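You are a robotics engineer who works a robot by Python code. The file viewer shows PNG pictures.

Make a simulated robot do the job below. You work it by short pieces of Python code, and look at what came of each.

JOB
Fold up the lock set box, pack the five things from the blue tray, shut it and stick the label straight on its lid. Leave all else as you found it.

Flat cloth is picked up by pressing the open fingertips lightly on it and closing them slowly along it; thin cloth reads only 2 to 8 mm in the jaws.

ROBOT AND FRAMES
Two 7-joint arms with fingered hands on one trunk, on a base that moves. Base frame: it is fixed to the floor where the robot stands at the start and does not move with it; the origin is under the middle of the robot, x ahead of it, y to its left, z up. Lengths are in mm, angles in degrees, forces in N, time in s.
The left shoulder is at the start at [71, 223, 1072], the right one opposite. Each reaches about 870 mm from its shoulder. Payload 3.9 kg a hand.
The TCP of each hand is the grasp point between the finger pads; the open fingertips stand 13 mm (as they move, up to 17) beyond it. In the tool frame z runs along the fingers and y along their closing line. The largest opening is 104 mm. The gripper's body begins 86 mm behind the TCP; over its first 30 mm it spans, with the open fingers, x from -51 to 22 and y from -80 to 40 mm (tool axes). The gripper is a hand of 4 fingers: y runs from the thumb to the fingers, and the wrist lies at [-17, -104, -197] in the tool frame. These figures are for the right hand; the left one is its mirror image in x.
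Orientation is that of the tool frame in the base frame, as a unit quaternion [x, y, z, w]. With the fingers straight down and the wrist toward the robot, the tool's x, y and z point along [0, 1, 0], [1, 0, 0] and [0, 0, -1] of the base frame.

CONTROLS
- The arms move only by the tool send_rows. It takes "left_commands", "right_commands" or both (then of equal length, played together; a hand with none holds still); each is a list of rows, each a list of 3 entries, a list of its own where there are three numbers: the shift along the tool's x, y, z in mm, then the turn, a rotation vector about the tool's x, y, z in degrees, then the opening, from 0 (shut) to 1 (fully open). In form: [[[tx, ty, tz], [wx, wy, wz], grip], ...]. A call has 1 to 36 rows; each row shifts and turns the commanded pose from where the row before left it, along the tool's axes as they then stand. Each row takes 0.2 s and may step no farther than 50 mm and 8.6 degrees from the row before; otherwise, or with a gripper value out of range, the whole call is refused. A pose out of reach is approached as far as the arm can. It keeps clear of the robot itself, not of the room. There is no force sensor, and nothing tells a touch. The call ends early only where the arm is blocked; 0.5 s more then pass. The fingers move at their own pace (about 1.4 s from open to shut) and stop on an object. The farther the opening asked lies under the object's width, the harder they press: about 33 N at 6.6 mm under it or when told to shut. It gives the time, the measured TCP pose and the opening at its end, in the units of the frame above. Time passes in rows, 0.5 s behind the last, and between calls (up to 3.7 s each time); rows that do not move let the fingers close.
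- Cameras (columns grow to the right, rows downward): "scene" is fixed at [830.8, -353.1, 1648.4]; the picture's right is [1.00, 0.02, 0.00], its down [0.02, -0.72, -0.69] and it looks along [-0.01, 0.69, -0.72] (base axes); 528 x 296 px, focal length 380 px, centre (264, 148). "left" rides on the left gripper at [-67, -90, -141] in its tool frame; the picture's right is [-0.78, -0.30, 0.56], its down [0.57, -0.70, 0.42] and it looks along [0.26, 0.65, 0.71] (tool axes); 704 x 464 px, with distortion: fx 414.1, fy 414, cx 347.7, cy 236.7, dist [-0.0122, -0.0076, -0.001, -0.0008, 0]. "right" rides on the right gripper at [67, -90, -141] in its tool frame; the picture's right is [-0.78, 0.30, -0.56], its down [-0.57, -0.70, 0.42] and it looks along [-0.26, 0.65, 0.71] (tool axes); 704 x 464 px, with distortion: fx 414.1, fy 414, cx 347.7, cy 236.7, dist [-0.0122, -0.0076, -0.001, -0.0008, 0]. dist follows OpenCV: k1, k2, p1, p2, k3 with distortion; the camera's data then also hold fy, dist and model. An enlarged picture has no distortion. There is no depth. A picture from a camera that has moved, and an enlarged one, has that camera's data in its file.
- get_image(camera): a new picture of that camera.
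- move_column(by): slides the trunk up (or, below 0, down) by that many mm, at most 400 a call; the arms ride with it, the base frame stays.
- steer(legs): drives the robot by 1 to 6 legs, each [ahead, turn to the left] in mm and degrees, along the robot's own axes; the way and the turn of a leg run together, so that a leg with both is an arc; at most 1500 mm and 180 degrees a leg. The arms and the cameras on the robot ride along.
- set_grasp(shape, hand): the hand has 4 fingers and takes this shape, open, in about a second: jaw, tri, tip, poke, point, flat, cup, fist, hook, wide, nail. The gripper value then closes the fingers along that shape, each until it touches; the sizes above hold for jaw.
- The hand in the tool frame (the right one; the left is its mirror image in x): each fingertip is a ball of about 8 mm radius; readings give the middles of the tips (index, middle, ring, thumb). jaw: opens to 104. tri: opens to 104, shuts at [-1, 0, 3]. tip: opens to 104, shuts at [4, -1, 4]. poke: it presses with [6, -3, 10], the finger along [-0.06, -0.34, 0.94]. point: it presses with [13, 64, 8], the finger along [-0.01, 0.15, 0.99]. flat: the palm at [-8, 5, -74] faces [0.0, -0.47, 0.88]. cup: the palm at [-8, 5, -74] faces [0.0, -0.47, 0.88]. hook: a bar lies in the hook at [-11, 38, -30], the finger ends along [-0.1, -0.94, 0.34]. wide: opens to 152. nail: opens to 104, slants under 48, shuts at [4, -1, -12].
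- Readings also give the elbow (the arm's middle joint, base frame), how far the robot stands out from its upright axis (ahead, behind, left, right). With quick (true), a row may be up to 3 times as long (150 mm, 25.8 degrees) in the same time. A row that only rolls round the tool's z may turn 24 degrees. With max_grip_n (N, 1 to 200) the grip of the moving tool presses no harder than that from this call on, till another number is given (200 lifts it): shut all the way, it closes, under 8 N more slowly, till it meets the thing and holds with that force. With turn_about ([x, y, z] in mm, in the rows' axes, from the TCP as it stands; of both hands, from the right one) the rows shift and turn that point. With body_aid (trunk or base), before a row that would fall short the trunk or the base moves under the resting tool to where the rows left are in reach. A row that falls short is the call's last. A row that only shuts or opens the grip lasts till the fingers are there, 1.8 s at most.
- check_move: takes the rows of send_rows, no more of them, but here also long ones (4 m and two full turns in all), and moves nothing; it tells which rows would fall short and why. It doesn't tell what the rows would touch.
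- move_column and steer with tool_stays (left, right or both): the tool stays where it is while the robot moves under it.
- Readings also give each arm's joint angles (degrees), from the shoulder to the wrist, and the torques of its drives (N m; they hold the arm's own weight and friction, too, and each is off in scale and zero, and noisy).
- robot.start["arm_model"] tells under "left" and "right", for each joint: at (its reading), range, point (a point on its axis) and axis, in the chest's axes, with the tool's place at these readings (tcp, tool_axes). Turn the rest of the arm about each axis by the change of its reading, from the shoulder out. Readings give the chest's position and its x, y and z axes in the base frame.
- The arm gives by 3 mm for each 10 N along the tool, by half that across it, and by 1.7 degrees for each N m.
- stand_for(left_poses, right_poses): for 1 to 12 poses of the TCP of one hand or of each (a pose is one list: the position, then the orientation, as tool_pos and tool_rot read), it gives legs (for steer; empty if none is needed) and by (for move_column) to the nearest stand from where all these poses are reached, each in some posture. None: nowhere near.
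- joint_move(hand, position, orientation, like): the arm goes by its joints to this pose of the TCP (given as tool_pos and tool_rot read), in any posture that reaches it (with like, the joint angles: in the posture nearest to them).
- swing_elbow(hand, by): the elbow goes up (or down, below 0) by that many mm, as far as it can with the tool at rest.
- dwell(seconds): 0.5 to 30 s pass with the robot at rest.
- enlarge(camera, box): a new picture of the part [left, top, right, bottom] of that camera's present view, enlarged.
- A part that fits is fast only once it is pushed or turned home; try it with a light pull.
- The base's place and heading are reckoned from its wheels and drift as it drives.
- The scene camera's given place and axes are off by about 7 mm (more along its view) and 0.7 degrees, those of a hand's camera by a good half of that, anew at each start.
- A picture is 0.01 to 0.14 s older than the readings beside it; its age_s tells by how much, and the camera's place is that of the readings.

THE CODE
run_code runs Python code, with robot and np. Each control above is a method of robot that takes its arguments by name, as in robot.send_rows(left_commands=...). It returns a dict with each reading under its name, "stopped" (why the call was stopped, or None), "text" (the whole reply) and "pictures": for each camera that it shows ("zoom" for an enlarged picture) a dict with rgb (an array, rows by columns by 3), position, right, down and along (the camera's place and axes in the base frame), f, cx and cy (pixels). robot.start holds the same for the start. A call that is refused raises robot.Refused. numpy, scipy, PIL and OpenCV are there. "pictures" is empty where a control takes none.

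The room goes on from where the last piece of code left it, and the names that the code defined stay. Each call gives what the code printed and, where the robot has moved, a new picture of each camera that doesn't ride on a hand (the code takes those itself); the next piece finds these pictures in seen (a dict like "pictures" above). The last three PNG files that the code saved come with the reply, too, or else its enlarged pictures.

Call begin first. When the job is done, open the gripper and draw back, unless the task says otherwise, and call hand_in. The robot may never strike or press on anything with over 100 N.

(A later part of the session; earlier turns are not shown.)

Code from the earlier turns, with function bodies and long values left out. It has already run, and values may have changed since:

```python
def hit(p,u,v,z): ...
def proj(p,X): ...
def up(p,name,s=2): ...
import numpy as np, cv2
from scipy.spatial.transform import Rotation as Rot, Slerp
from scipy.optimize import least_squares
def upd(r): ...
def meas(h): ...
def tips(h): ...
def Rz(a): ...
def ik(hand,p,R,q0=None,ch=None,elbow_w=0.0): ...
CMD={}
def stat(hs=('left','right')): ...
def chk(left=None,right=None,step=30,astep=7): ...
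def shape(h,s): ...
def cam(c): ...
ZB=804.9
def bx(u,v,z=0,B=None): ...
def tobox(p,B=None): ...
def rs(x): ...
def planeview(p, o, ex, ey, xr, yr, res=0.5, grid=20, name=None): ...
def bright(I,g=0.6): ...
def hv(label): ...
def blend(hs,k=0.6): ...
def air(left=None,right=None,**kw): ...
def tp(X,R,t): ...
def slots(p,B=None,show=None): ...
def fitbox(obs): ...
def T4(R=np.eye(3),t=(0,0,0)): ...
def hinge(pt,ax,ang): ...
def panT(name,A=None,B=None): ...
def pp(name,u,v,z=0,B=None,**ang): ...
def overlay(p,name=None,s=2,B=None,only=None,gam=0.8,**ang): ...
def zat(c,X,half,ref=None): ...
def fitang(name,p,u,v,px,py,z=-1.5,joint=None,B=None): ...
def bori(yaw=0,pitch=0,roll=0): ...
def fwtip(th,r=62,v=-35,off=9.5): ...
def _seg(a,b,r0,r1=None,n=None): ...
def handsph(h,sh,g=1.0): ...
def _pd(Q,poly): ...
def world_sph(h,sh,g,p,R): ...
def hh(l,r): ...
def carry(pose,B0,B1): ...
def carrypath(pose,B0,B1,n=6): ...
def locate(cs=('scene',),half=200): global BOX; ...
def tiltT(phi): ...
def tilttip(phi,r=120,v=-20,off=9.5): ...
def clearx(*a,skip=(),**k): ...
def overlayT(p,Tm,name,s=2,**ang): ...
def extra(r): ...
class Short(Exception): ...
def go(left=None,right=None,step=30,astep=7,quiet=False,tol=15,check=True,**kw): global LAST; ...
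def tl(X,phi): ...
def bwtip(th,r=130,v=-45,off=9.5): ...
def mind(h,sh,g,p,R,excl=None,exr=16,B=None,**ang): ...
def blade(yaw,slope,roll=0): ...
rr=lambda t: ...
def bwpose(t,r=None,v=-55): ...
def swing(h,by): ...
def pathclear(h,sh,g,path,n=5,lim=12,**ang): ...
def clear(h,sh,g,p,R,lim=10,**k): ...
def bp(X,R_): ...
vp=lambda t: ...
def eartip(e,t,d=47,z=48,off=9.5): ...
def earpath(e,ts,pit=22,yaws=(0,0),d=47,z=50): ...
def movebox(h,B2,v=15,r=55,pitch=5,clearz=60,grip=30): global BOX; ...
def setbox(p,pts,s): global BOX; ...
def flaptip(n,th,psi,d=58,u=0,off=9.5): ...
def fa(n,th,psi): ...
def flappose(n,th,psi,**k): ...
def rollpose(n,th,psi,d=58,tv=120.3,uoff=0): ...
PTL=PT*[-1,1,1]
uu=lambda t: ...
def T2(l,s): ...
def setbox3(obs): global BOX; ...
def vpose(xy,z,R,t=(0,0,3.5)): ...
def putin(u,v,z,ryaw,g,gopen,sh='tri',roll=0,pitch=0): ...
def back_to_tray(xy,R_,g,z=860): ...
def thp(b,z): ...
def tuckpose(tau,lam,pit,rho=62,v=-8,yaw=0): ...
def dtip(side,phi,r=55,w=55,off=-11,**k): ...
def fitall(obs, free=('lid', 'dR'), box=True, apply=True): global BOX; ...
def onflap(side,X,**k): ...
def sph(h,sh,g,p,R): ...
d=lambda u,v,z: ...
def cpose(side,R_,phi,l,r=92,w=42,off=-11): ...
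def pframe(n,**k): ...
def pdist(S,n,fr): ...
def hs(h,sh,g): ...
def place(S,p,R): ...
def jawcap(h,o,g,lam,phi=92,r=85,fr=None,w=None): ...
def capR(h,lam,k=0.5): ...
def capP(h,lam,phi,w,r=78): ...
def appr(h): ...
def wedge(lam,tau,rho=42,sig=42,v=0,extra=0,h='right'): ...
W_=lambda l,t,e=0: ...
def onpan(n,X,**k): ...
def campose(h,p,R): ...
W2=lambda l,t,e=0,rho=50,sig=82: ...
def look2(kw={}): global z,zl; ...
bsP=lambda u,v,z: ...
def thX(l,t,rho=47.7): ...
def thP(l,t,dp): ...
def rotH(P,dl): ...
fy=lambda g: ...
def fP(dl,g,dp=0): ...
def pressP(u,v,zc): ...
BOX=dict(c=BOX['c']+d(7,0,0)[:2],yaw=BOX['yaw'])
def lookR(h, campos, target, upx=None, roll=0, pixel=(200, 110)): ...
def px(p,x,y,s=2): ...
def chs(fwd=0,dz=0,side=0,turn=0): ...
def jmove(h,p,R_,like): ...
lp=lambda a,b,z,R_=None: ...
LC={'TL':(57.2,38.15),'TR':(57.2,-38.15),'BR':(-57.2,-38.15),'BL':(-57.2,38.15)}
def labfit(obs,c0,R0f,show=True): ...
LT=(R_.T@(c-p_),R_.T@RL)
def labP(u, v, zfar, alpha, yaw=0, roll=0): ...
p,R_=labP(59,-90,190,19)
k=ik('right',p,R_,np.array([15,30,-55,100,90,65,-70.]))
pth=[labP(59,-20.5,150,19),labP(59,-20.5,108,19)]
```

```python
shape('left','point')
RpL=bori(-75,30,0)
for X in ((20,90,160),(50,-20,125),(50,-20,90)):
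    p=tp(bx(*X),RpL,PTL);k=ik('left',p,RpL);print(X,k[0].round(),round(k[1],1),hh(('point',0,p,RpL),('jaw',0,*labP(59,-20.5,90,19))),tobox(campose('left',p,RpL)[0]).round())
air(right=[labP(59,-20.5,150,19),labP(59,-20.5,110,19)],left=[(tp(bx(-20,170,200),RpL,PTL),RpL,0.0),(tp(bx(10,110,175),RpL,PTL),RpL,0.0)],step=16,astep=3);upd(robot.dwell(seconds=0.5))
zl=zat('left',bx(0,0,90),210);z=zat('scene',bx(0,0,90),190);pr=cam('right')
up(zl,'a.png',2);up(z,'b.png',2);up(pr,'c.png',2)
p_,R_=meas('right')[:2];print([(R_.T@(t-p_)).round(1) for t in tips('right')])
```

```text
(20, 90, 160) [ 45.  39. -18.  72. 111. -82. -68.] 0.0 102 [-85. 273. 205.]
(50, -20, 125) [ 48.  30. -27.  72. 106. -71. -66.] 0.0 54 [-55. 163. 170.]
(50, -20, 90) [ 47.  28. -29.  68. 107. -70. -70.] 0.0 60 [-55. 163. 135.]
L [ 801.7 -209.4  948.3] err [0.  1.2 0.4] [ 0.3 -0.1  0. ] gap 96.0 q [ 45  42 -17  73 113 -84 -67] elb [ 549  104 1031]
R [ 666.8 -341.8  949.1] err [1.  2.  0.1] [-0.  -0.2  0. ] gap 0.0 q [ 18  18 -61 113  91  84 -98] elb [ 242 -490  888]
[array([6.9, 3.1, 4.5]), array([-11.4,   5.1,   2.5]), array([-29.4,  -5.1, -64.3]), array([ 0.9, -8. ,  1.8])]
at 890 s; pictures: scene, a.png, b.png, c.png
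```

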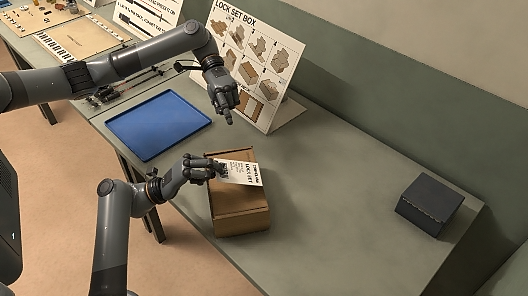

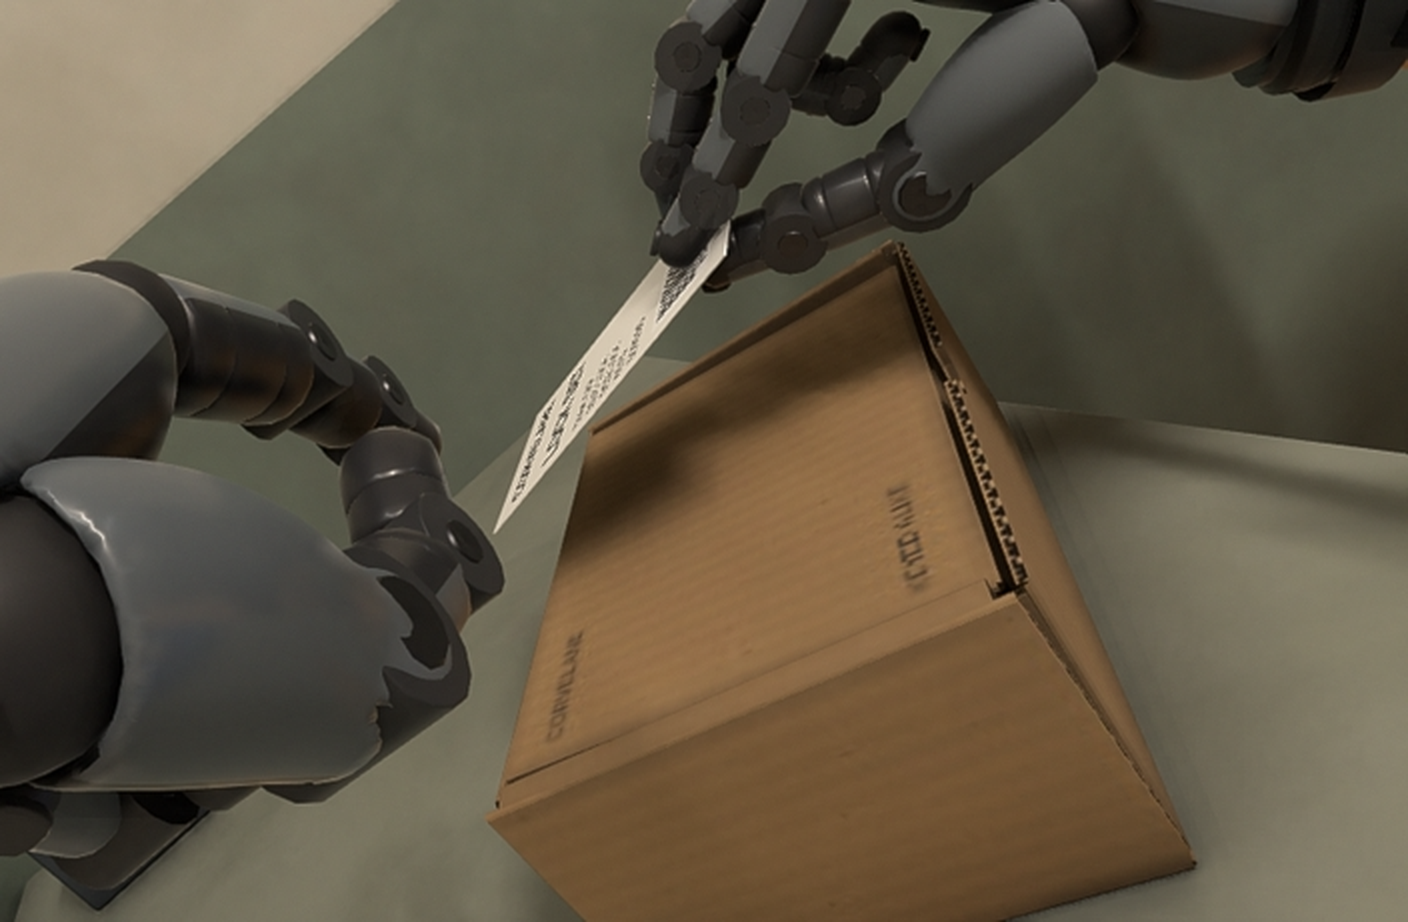

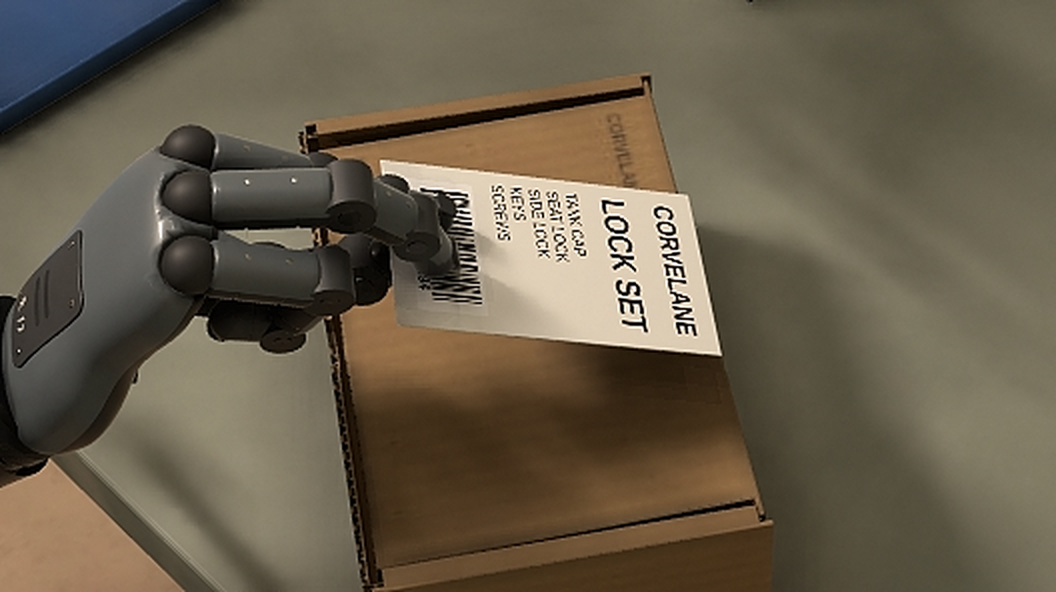

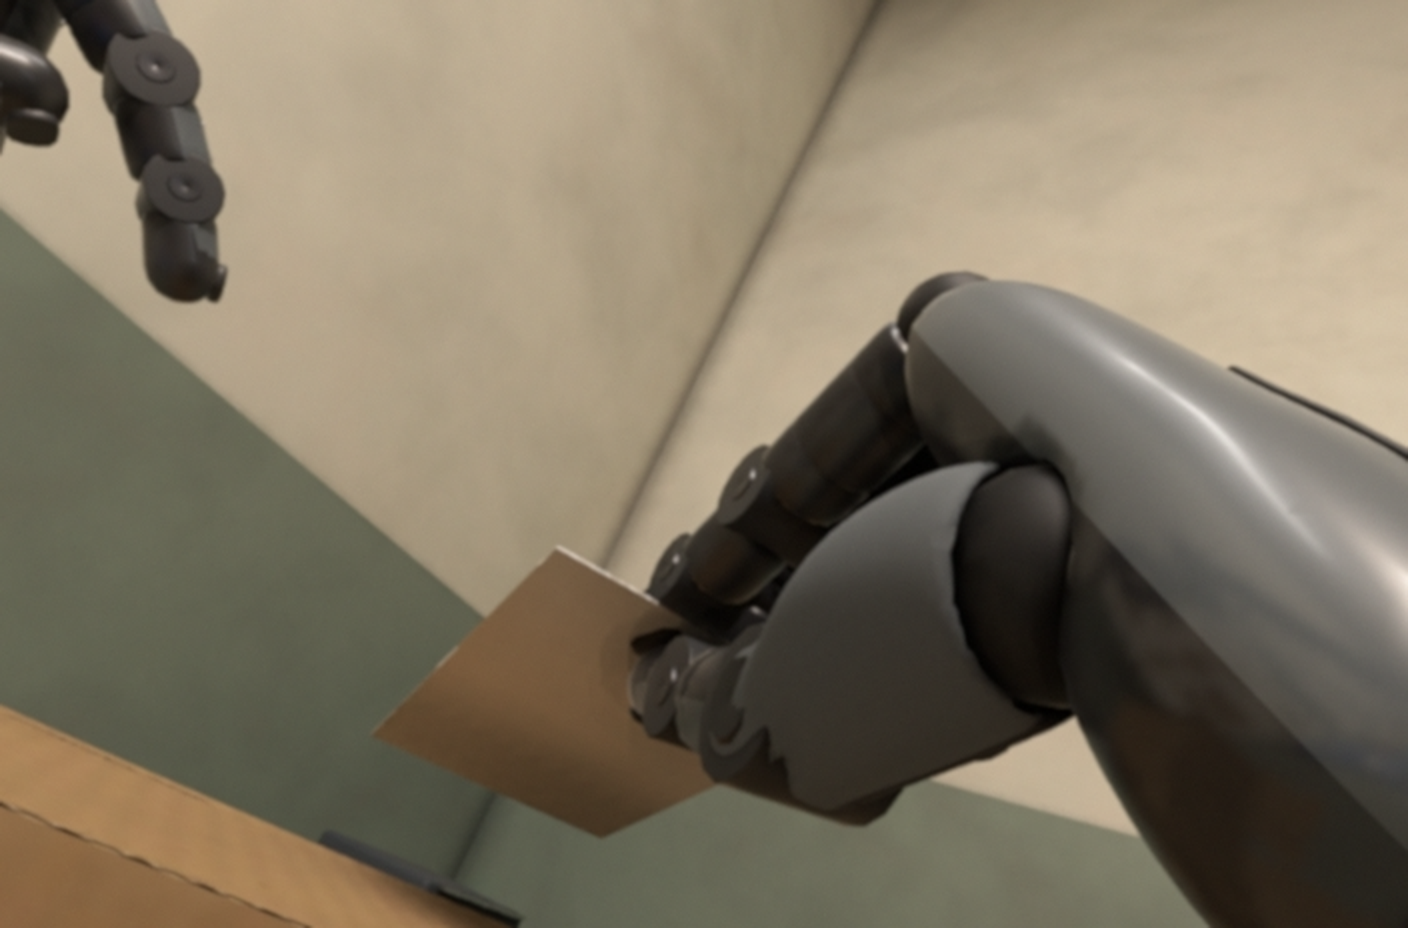

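```python
def rotcam(p,w):
    M=Rot.from_rotvec(np.radians(w)).as_matrix();q=dict(p)
    for k in ('right','down','along'): q[k]=M@np.array(p[k])
    return q
def jointfit(pics,bobs,lobs,l0,flat=False):
    c0,RL0=l0;n=len(pics)
    def un(x):
        B=dict(c=x[:2],yaw=x[2]);c=x[3:6];RL=Rot.from_rotvec(np.radians(x[6:9])).as_matrix()@RL0
        return B,c,RL,[rotcam(p,x[12+3*i:15+3*i]) for i,p in enumerate(pics)]
    def f(x):
        B,c,RL,ps=un(x);r=[]
        for i,s,X,xy in bobs:
            X=np.array(X,float)+[np.sign(X[0])*x[9],np.sign(X[1])*x[10],x[11]*(X[2]>40)]
            r.append(proj(ps[i],bx(*X,B=B))[0]-((np.array(xy)+.5)/s-.5))
        for i,s,k,xy in lobs: r.append(proj(ps[i],c+RL@np.r_[LC[k],0])[0]-((np.array(xy)+.5)/s-.5))
        return np.concatenate(r+[x[9:12]/1.5,x[12:]/0.35])
    r=least_squares(f,np.r_[BOX['c'],BOX['yaw'],c0,np.zeros(6+3*n)]);B,c,RL,ps=un(r.x)
    print('box',np.round(B['c'],1),round(B['yaw'],2),'dims',r.x[9:12].round(1),'cams',r.x[12:].round(2));print(r.fun[:-3-3*n].round(1))
    print('label ypr rel',Rot.from_matrix(Rz(-B['yaw'])@RL).as_euler('ZYX',degrees=True).round(2),{k:tobox(c+RL@np.r_[LC[k],0],B).round(1).tolist() for k in LC})
    return dict(c=np.array(B['c']),yaw=float(B['yaw'])),c,RL
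bobs=[(0,2,(68,111.5,83),(650,72)),(0,2,(-68,111.5,83),(305,121)),(0,2,(68,-111.5,83),(772,520)),(0,2,(-64,-100.5,83.5),(382,571)),(0,2,(64,-100.5,83.5),(752,503)),
(1,2,(68,111.5,83),(488,818)),(1,2,(-68,111.5,83),(1019,594)),(1,2,(-68,111.5,-3),(1194,866)),(1,2,(-64,100.5,83.5),(985,580)),(1,2,(-68,-111.5,83),(892,240)),(1,2,(68,-111.5,83),(589,431))]
lobs=[(0,2,'TL',(689,195)),(0,2,'TR',(722,356)),(0,2,'BL',(380,160)),(0,2,'BR',(398,325)),(1,2,'TL',(494,534)),(1,2,'TR',(535,412)),(1,2,'BL',(729,250)),(2,2,'BL',(557,546)),(2,2,'TL',(373,735)),(2,2,'TR',(602,837))]
p_,R_=meas('right')[:2]
Bn,cL,RL=jointfit([z,zl,pr],bobs,lobs,(p_+R_@LT[0],R_@LT[1]))
```

```text
box [ 703.9 -348. ] -32.31 dims [-0.3 -1.5 -2.9] cams [-0.1  0.1 -0.1  0.1  0.2 -0.1 -0.2 -0.1  0.1]
[-0.7 -0.1 -0.4  0.6  0.6  3.1 -0.5 -2.7  1.3 -1.   0.2 -0.1 -0.9  2.9  1.3 -0.2  0.1 -2.7 -0.5  1.3 -0.1 -2.  -0.4  0.3  1.  -0.5 -0.5  0.3 -0.4  0.   0.3
 -1.3  0.3  0.9 -0.5  0.7  0.  -0.3 -0.3  0.1  0.3 -0. ]
label ypr rel [-3.  18.5 -2. ] {'TL': [64.3, 16.0, 110.5], 'TR': [61.1, -60.2, 113.0], 'BR': [-47.2, -54.4, 149.4], 'BL': [-44.0, 21.7, 146.9]}
at 890 s; pictures: none, as the robot has not moved
```

```python
BOX=Bn;LT=(R_.T@(cL-p_),R_.T@RL)
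air(right=[labP(58.7,-20.5,100,18.5),labP(58.7,-20.5,90,18.5)],left=[(tp(bx(25,85,165),RpL,PTL),RpL,0.0)],step=8,astep=2);upd(robot.dwell(seconds=0.5))
zl=zat('left',bx(0,0,90),210);z=zat('scene',bx(0,0,90),190);pr=cam('right')
up(zl,'a.png',2);up(z,'b.png',2);up(pr,'c.png',2)
```

```text
L [ 800.3 -239.7  936.9] err [ 1.   0.7 -1. ] [ 0.3 -0.1  0. ] gap 96.0 q [ 46  39 -19  72 111 -82 -67] elb [ 552   88 1026]
R [ 662.4 -343.1  928.5] err [ 1.  -0.4  1. ] [-0.2  0.3  0.1] gap 0.0 q [ 17  20 -62 112  90  83 -93] elb [ 234 -496  888]
at 892 s; pictures: scene, a.png, b.png, c.png
```

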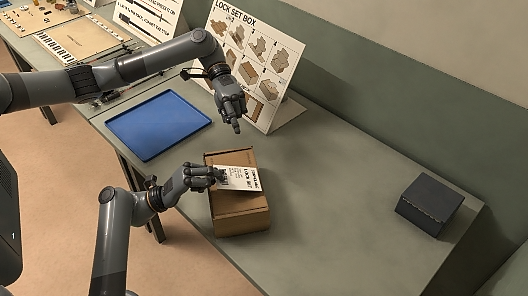

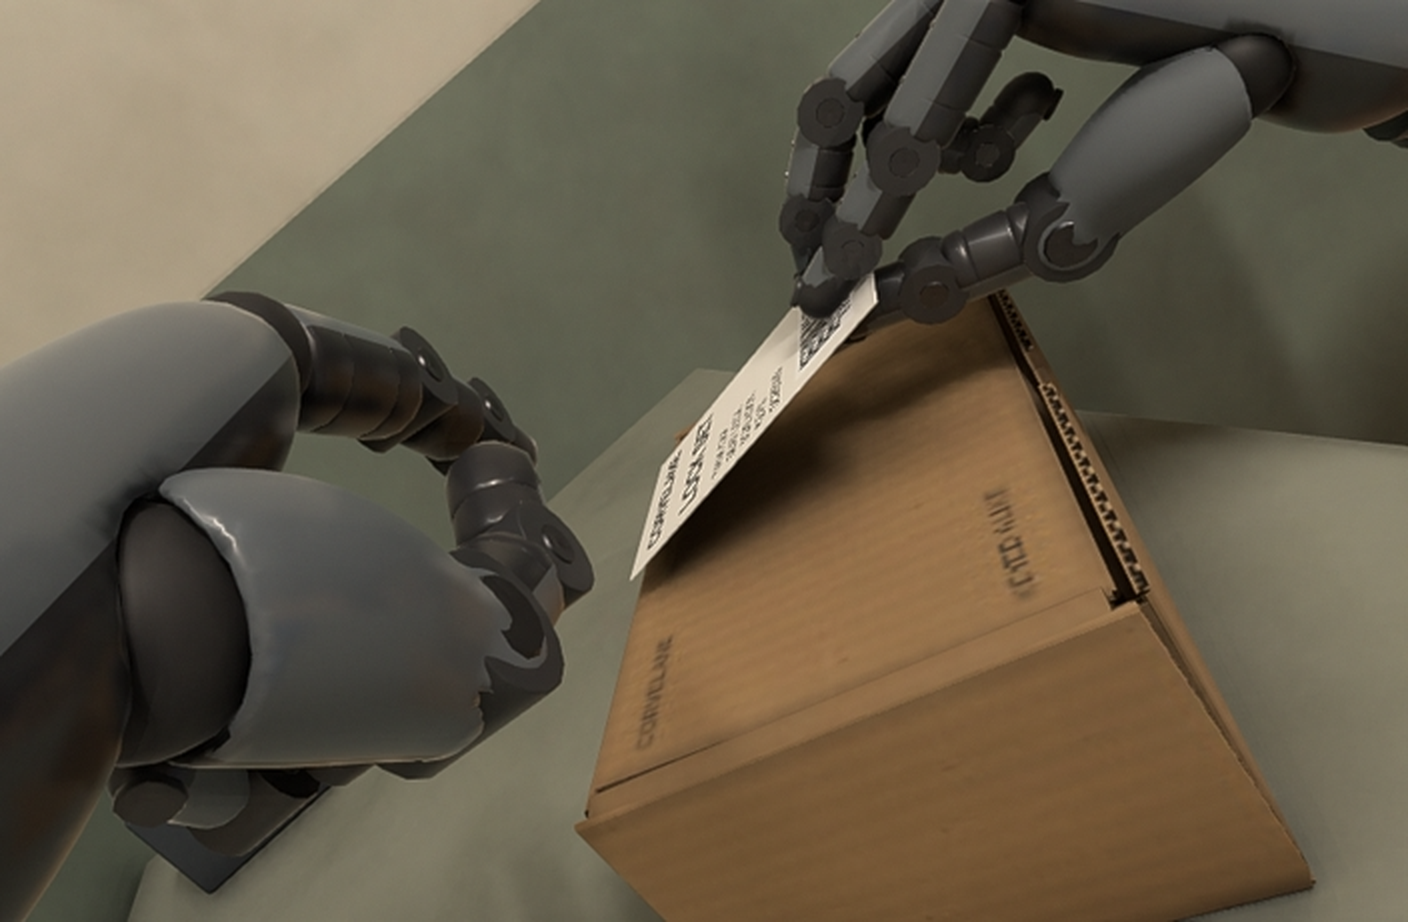

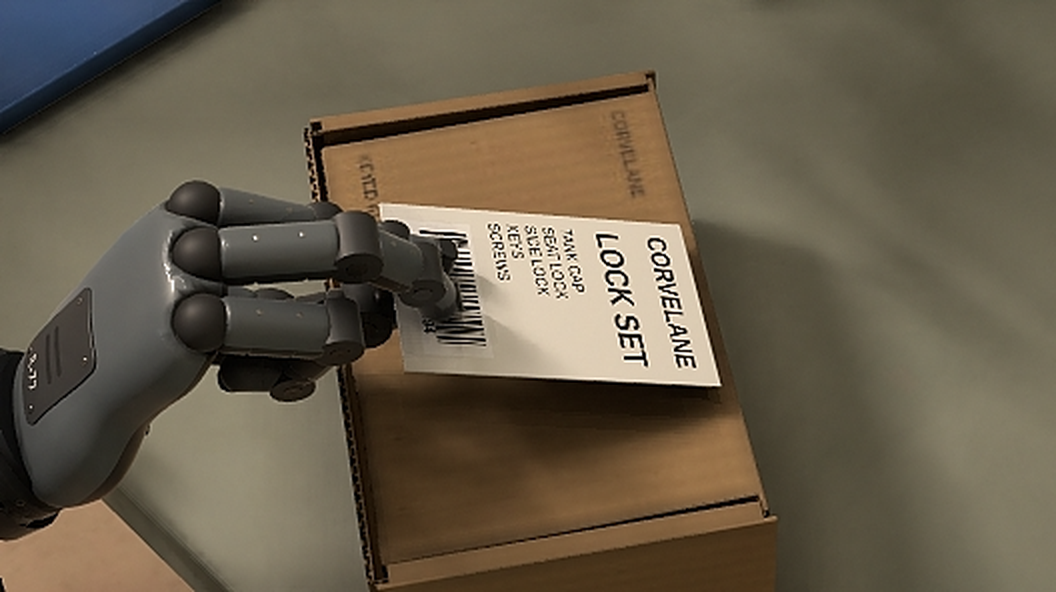

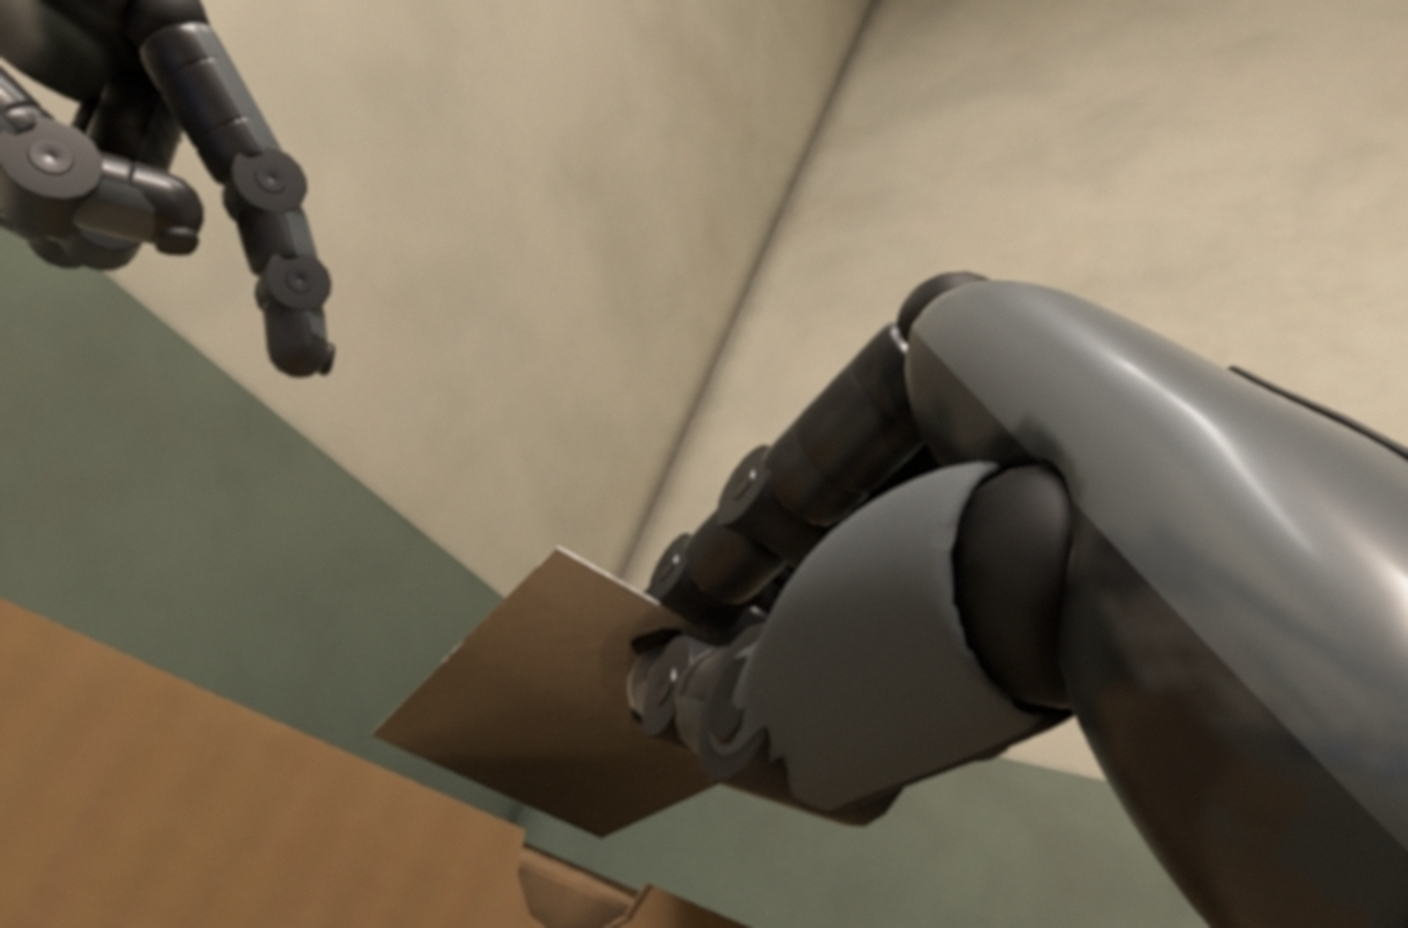

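```python
bobs=[(0,2,(68,111.5,83),(654,70)),(0,2,(-68,111.5,83),(309,119)),(0,2,(68,-111.5,83),(776,516)),(0,2,(-64,-100.5,83.5),(386,567)),(0,2,(64,-100.5,83.5),(756,499)),
(1,2,(68,111.5,83),(576,825)),(1,2,(-68,111.5,83),(1140,602)),(1,2,(-68,111.5,-3),(1313,886)),(1,2,(-64,100.5,83.5),(1103,588)),(1,2,(68,-111.5,83),(676,436))]
lobs=[(0,2,'TL',(679,225)),(0,2,'TR',(720,386)),(0,2,'BL',(380,203)),(0,2,'BR',(406,371)),(1,2,'TL',(631,581)),(1,2,'TR',(661,467)),(1,2,'BL',(878,301)),(2,2,'BL',(557,546)),(2,2,'TL',(373,735)),(2,2,'TR',(602,837))]
p_,R_=meas('right')[:2]
Bn,cL,RL=jointfit([z,zl,pr],bobs,lobs,(p_+R_@LT[0],R_@LT[1]))
print(tobox(hit(z,(720+.5)/2-.5,(386+.5)/2-.5,ZB+91),Bn))
```

```text
box [ 702.8 -349.1] -32.3 dims [-0.2 -1.7 -2.8] cams [-0.1  0.2 -0.1  0.1  0.5 -0.1 -0.   0.1  0.2]
[-1.  -0.6 -0.6  0.4  0.5  3.2 -0.4 -2.3  1.1 -0.9  0.5  0.2 -0.3  3.1  0.8 -0.2 -0.9 -3.4 -0.  -0.   0.3  0.2  1.5  0.3 -1.2 -0.1 -0.3 -0.1  0.  -0.4 -0.1
  0.3  0.2  0.1 -0.1 -0.4 -0.2  0.1  0.1  0.2]
label ypr rel [-0.1 18.9 -0.1] {'TL': [60.4, 18.9, 90.2], 'TR': [60.3, -57.4, 90.3], 'BR': [-47.9, -57.2, 127.5], 'BL': [-47.8, 19.1, 127.3]}
[ 59.2 -52.8  91. ]
at 892 s; pictures: none, as the robot has not moved
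```

```python
BOX=Bn
go(right=[(CMD['right'][0]+d(-1.3,-1.2,-4),None),(CMD['right'][0]+d(-1.3,-1.2,-9.5),None)],step=2.5)
lf=lambda u,v,zc:(tp(bx(u,v,zc),RpL,PTL),RpL)
print(hh(('point',0,*lf(52,-20.5,90)),('jaw',0,*CMD['right'])))
air(left=[lf(55,20,135),lf(53,-20.5,108)],step=20)
print([tobox(t).round(1) for t in tips('left')])
zl=zat('left',bx(15,-15,90),150);z=zat('scene',bx(0,0,90),190);pr=cam('right')
up(zl,'a.png',2);up(z,'b.png',2);up(pr,'c.png',2)
```

```text
R [ 659.2 -342.7  918.5] err [-1.1  0.5 -0.1] [ 0.1  0.2 -0.1] gap 0.0 q [ 16  19 -62 110  89  84 -92] elb [ 229 -494  889]
61
L [ 765.4 -345.6  883.2] err [-0.1  0.1  2.3] [-0.5  0.   0.1] gap 96.0 q [ 47  28 -26  70 104 -71 -68] elb [ 548   32 1003]
[array([ 52.6, -19.9, 110.6]), array([ 52.6,  72.2, 123.8]), array([ 69.5,  82.9, 126.3]), array([ 35.6,  20.2, 115. ])]
at 896 s; pictures: scene, a.png, b.png, c.png
```

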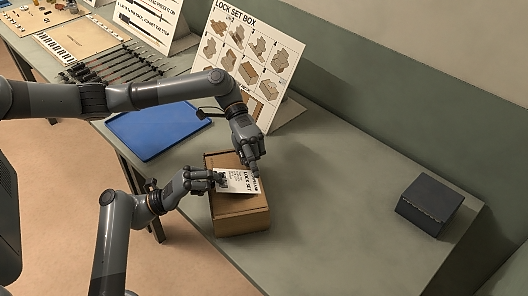

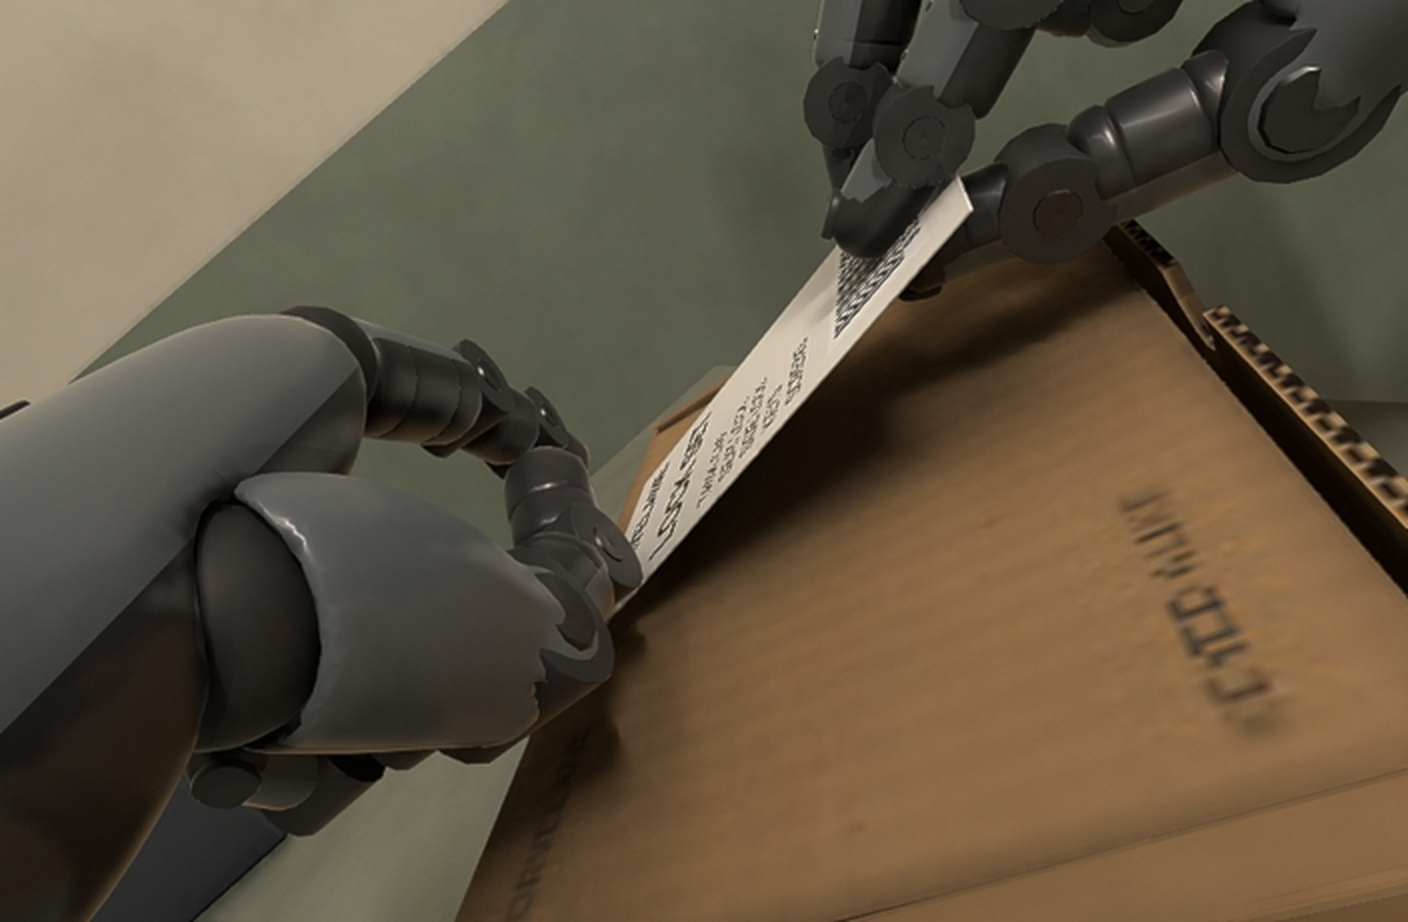

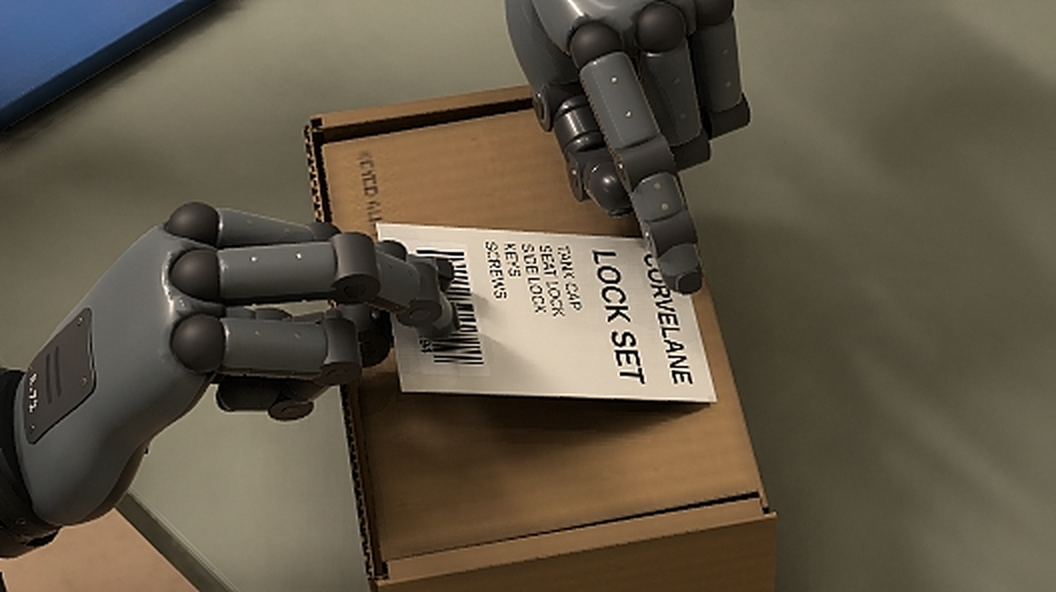

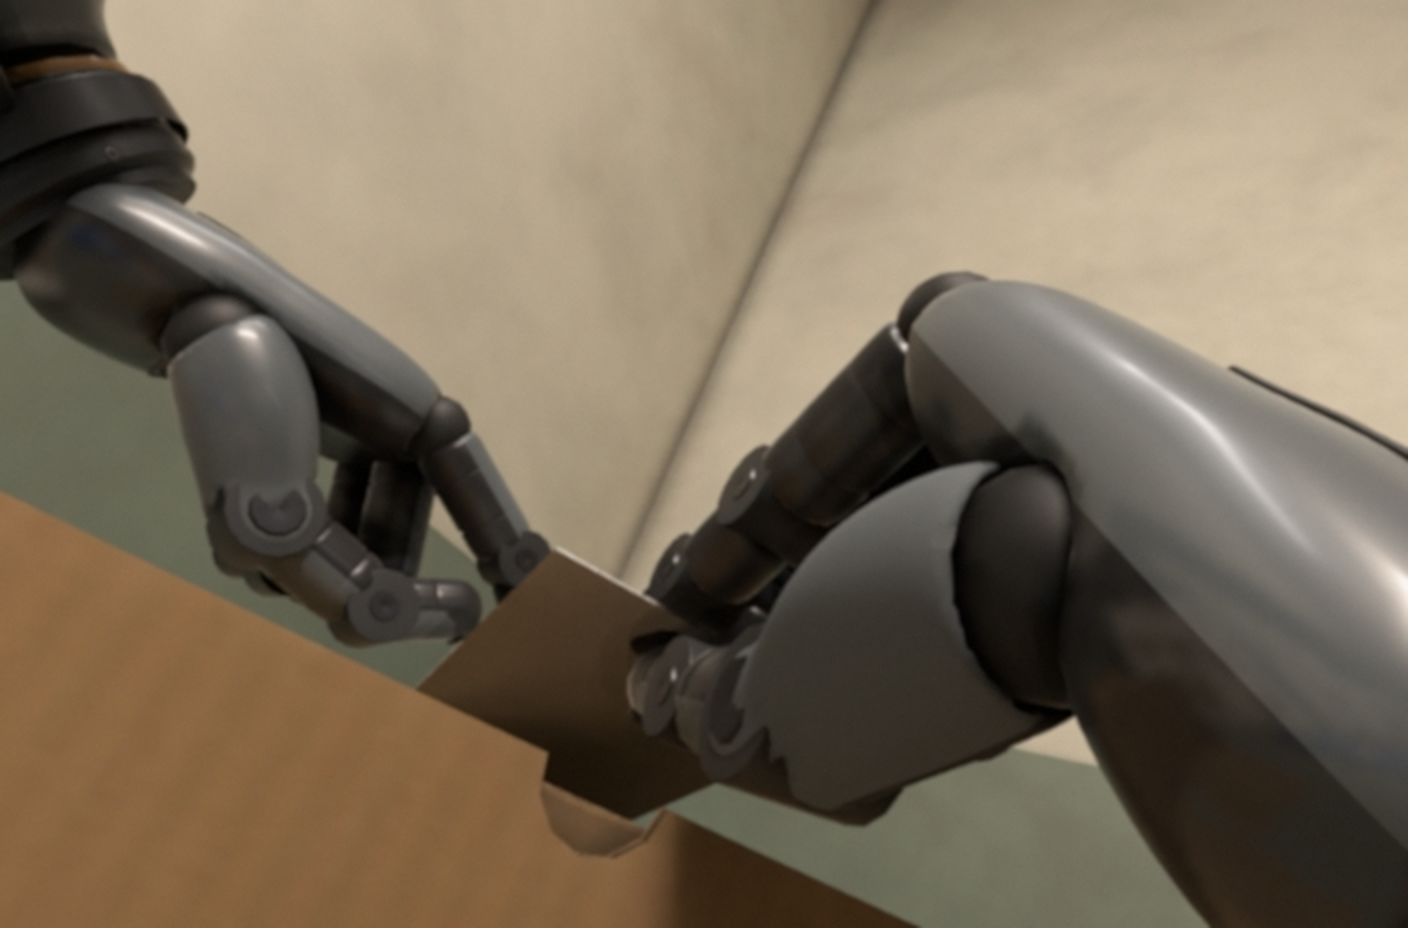

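```python
for o in ((-75,30,0),(-82,15,0),(-85,10,0)):
    R_=bori(*o);p=tp(bx(52,-20.5,86),R_,PTL);H=hs('left','point',0.0);k=ik('left',p,R_)
    print(o,{n:[round(float((place(S,p,R_)@[0,0,1,-1]).min()-ZB)),tobox(place(S,p,R_)[-1,:3]).round().tolist()] for n,S in H.items() if n in('thumb','middle','ring','index')},k[0].round(),round(k[1],1),hh(('point',0,p,R_),('jaw',0,*CMD['right'])))
RpL=bori(-82,13,0)
air(left=[lf(52,-20.5,108)],step=10,astep=4)
print([tobox(t).round(1) for t in tips('left')])
go(left=[lf(51.5,-20.5,96)],step=4);print(tobox(tips('left')[0]).round(1))
z=zat('scene',bx(10,-20,90),120);up(z,'b.png',2)
zl=zat('left',bx(15,-15,90),170);up(zl,'a.png',2)
```

```text
(-75, 30, 0) {'index': [78, [52.0, -21.0, 86.0]], 'middle': [74, [53.0, 68.0, 95.0]], 'ring': [74, [73.0, 73.0, 95.0]], 'thumb': [76, [35.0, 17.0, 95.0]]} [ 45.  25. -25.  67. 102. -72. -70.] 0.0 62
(-82, 15, 0) {'index': [78, [52.0, -21.0, 86.0]], 'middle': [93, [65.0, 62.0, 116.0]], 'ring': [93, [85.0, 64.0, 116.0]], 'thumb': [89, [40.0, 15.0, 105.0]]} [ 58.  28. -38.  62. 102. -76. -67.] 0.0 64
(-85, 10, 0) {'index': [78, [52.0, -21.0, 86.0]], 'middle': [99, [69.0, 58.0, 123.0]], 'ring': [99, [89.0, 60.0, 123.0]], 'thumb': [94, [42.0, 14.0, 108.0]]} [ 63.  28. -43.  59. 103. -78. -68.] 0.0 65
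L [ 772.2 -343.4  898.2] err [-1.3 -0.6 -0.3] [ 0.   0.  -0.1] gap 96.0 q [ 58  27 -34  65  97 -80 -63] elb [ 575    2 1048]
[array([ 50.9, -21.3, 107.7]), array([ 64.2,  62. , 146.9]), array([ 82.5,  69.4, 151. ]), array([ 39.9,  17.4, 124.9])]
L [ 774.  -342.4  886.6] err [0.9 0.2 0.1] [-0.  -0.  -0.1] gap 96.0 q [ 58  28 -36  64  98 -78 -64] elb [ 574    7 1047]
[ 51.9 -19.5  96.1]
at 898 s; pictures: scene, b.png, a.png
```

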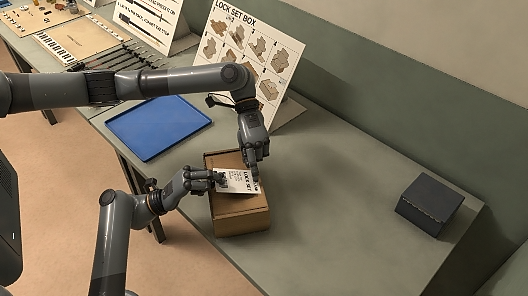

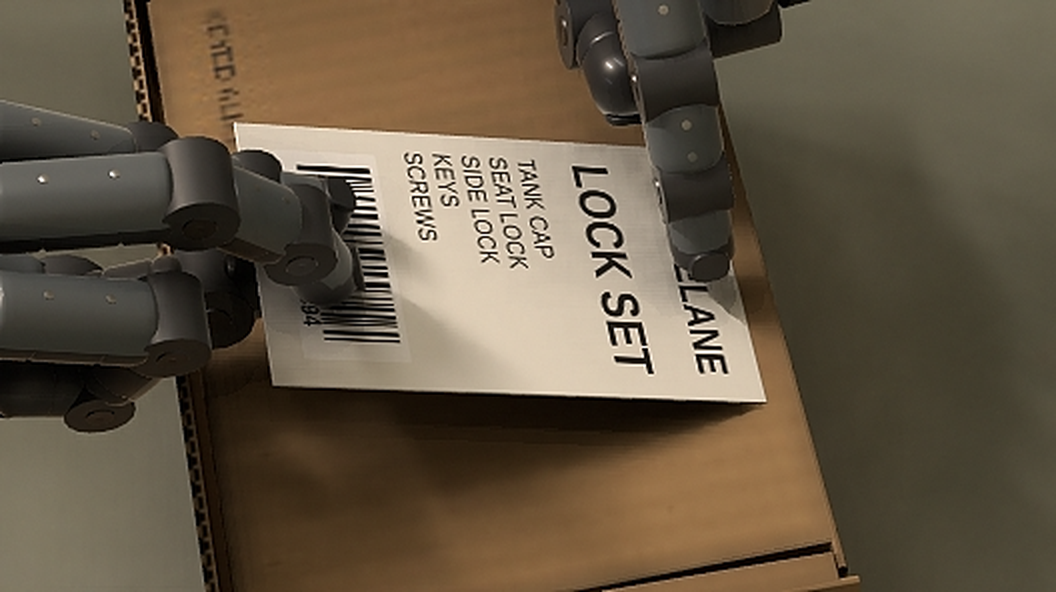

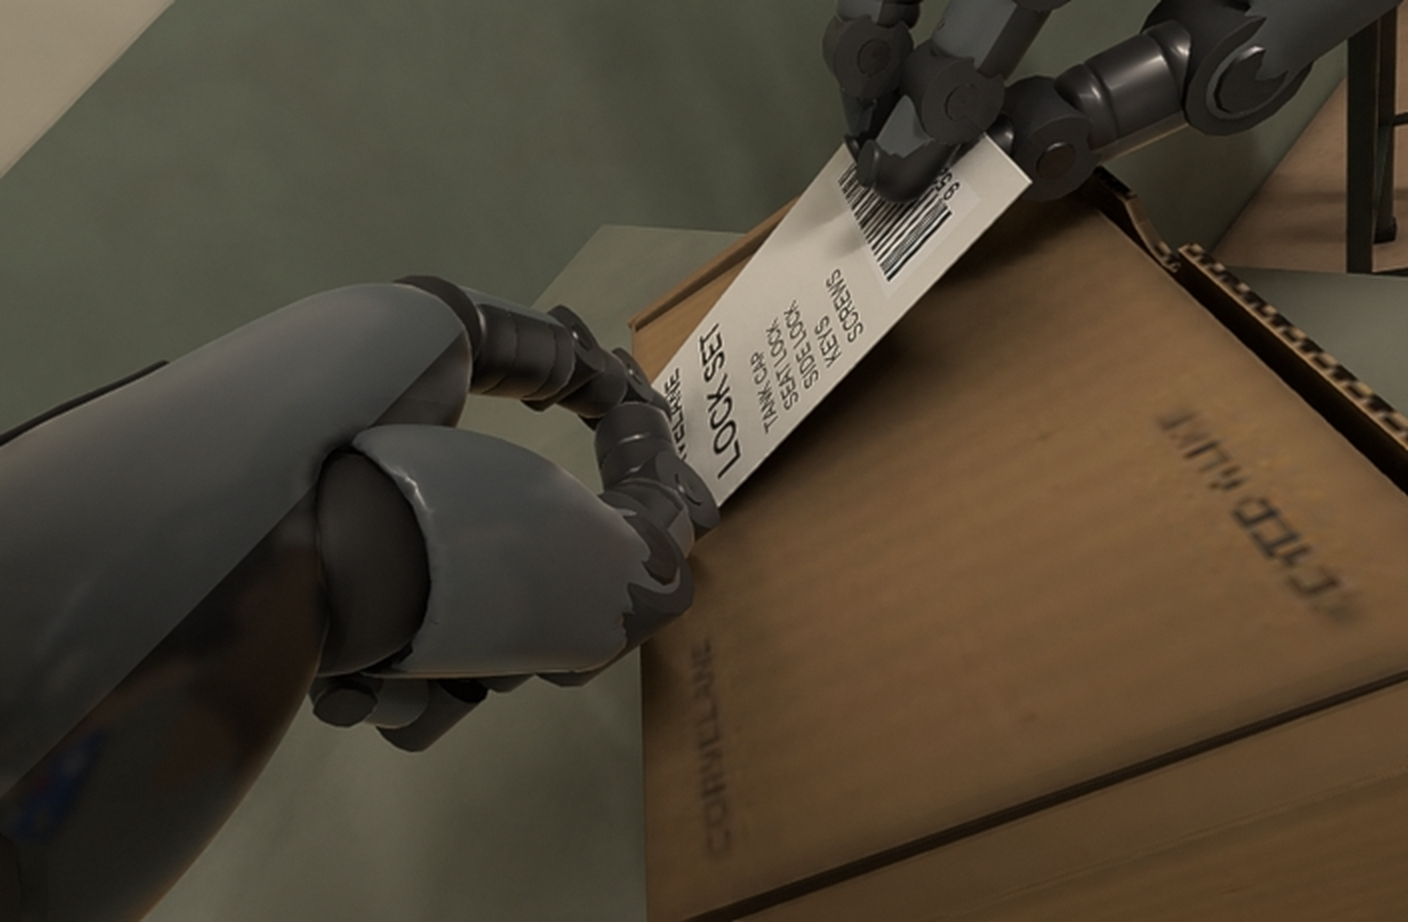

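```python
go(left=[lf(50.5,-20.5,91),lf(50.5,-20.5,86)],step=2);print(tobox(tips('left')[0]).round(1))
z=zat('scene',bx(10,-20,90),120);up(z,'b.png',2)
zl=zat('left',bx(15,-15,90),170);up(zl,'a.png',2)
stat(['right'])
```

```text
L [ 773.2 -342.3  878.8] err [ 1.  -0.3  2.3] [-0.4  0.2 -0.1] gap 0.0 q [ 58  27 -36  63  98 -78 -65] elb [ 573    1 1044]
[ 51.  -19.7  90.3]
R [ 659.6 -343.   919.4] err [-0.7  0.2  0.8] [ 0.   0.1 -0. ] gap 0.0 q [ 16  19 -62 110  89  83 -92] elb [ 232 -498  886]
at 899 s; pictures: scene, b.png, a.png
```

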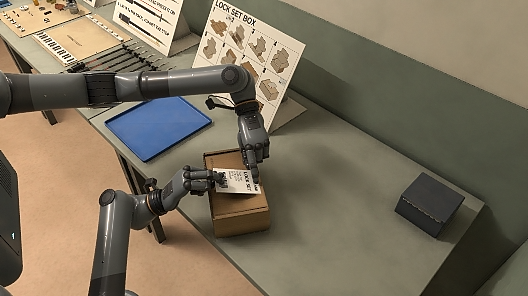

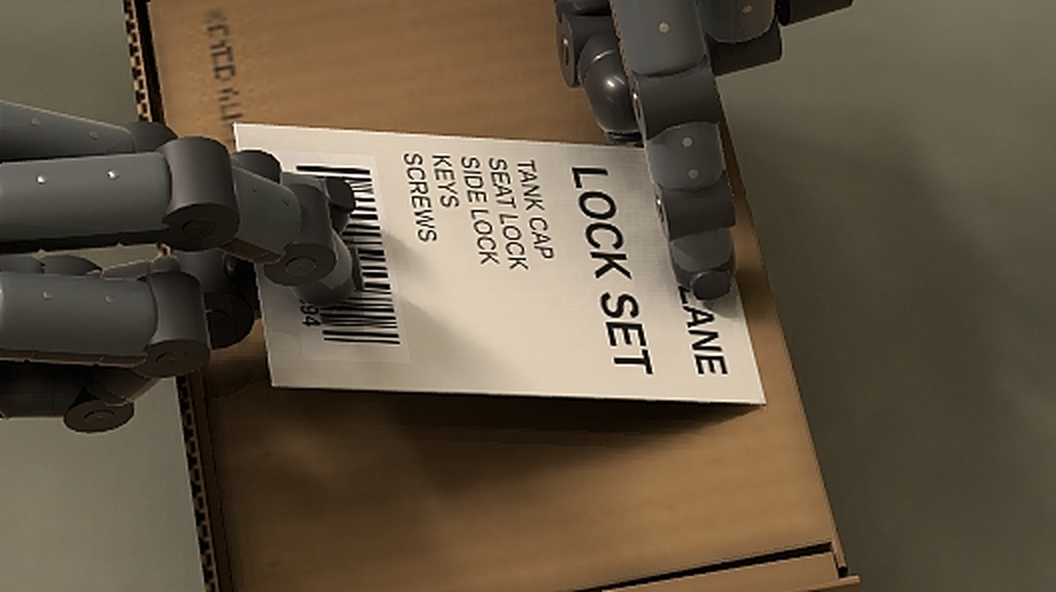

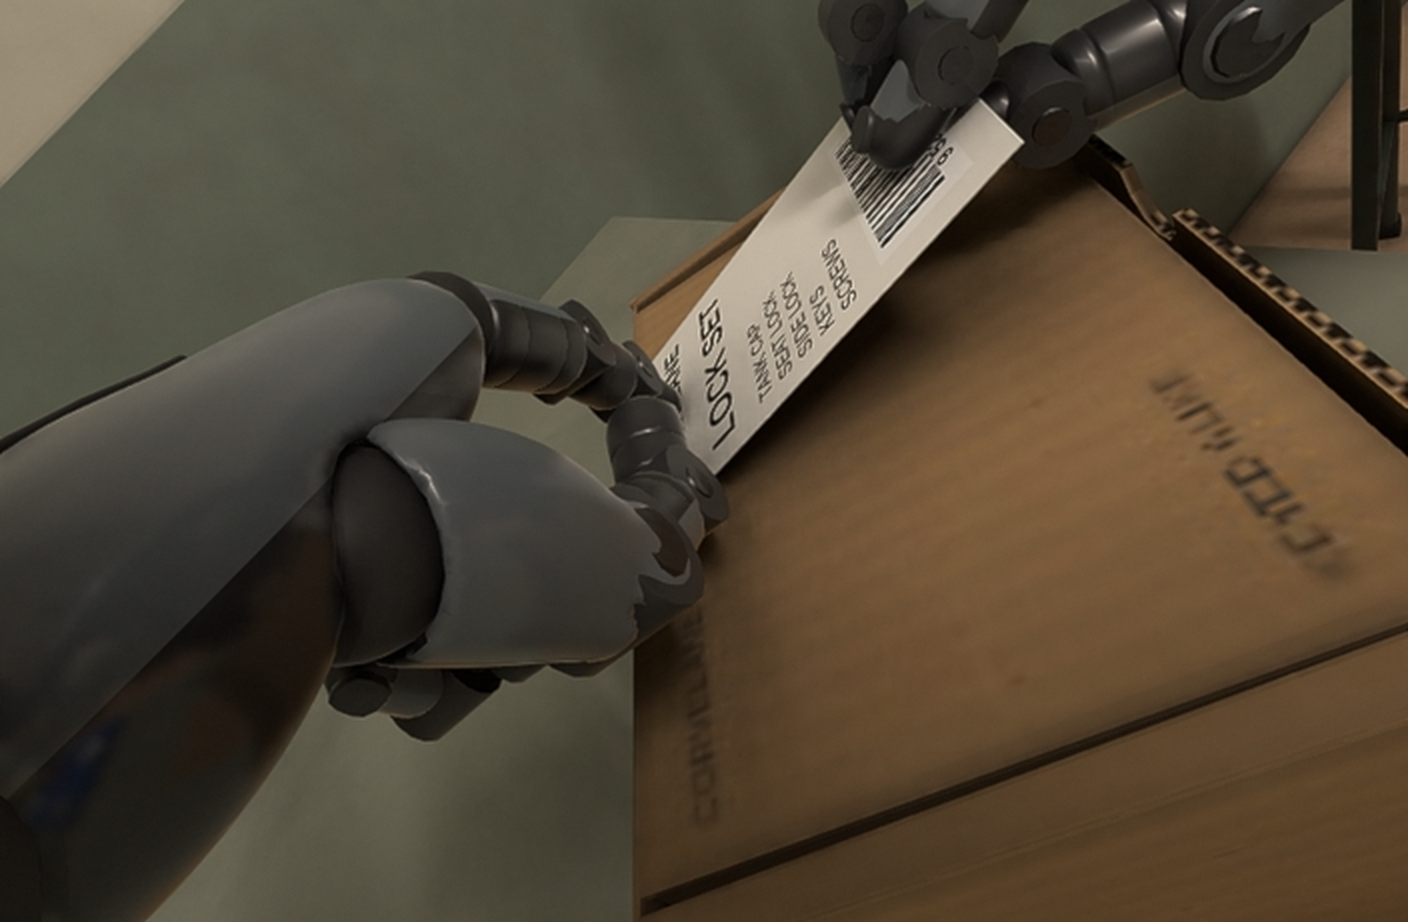

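```python
go(left=[lf(50.5,-20.5,85)],quiet=True)
go(right=[(None,None,0.12)],quiet=True);upd(robot.dwell(seconds=0.5))
z=zat('scene',bx(10,-20,90),120);up(z,'c.png',2)
c0=CMD['right'][0]
go(right=[(c0+d(-20,0,0),None),(c0+d(-45,0,2),None)],step=3)
go(right=[(c0+d(-70,-10,25),None)],step=12,quiet=True)
print(tobox(tips('left')[0]).round(1))
z=zat('scene',bx(0,-10,85),170);up(z,'b.png',2)
zl=zat('left',bx(15,-15,90),170);up(zl,'a.png',2)
```

```text
R [ 621.8 -320.1  919.8] err [-0.5 -0.9 -0.8] [ 0.   0.1 -0. ] gap 12.7 q [ 13  19 -67 114  85  87 -94] elb [ 210 -493  880]
[ 51.2 -21.   88.5]
at 908 s; pictures: scene, c.png, b.png, a.png
```

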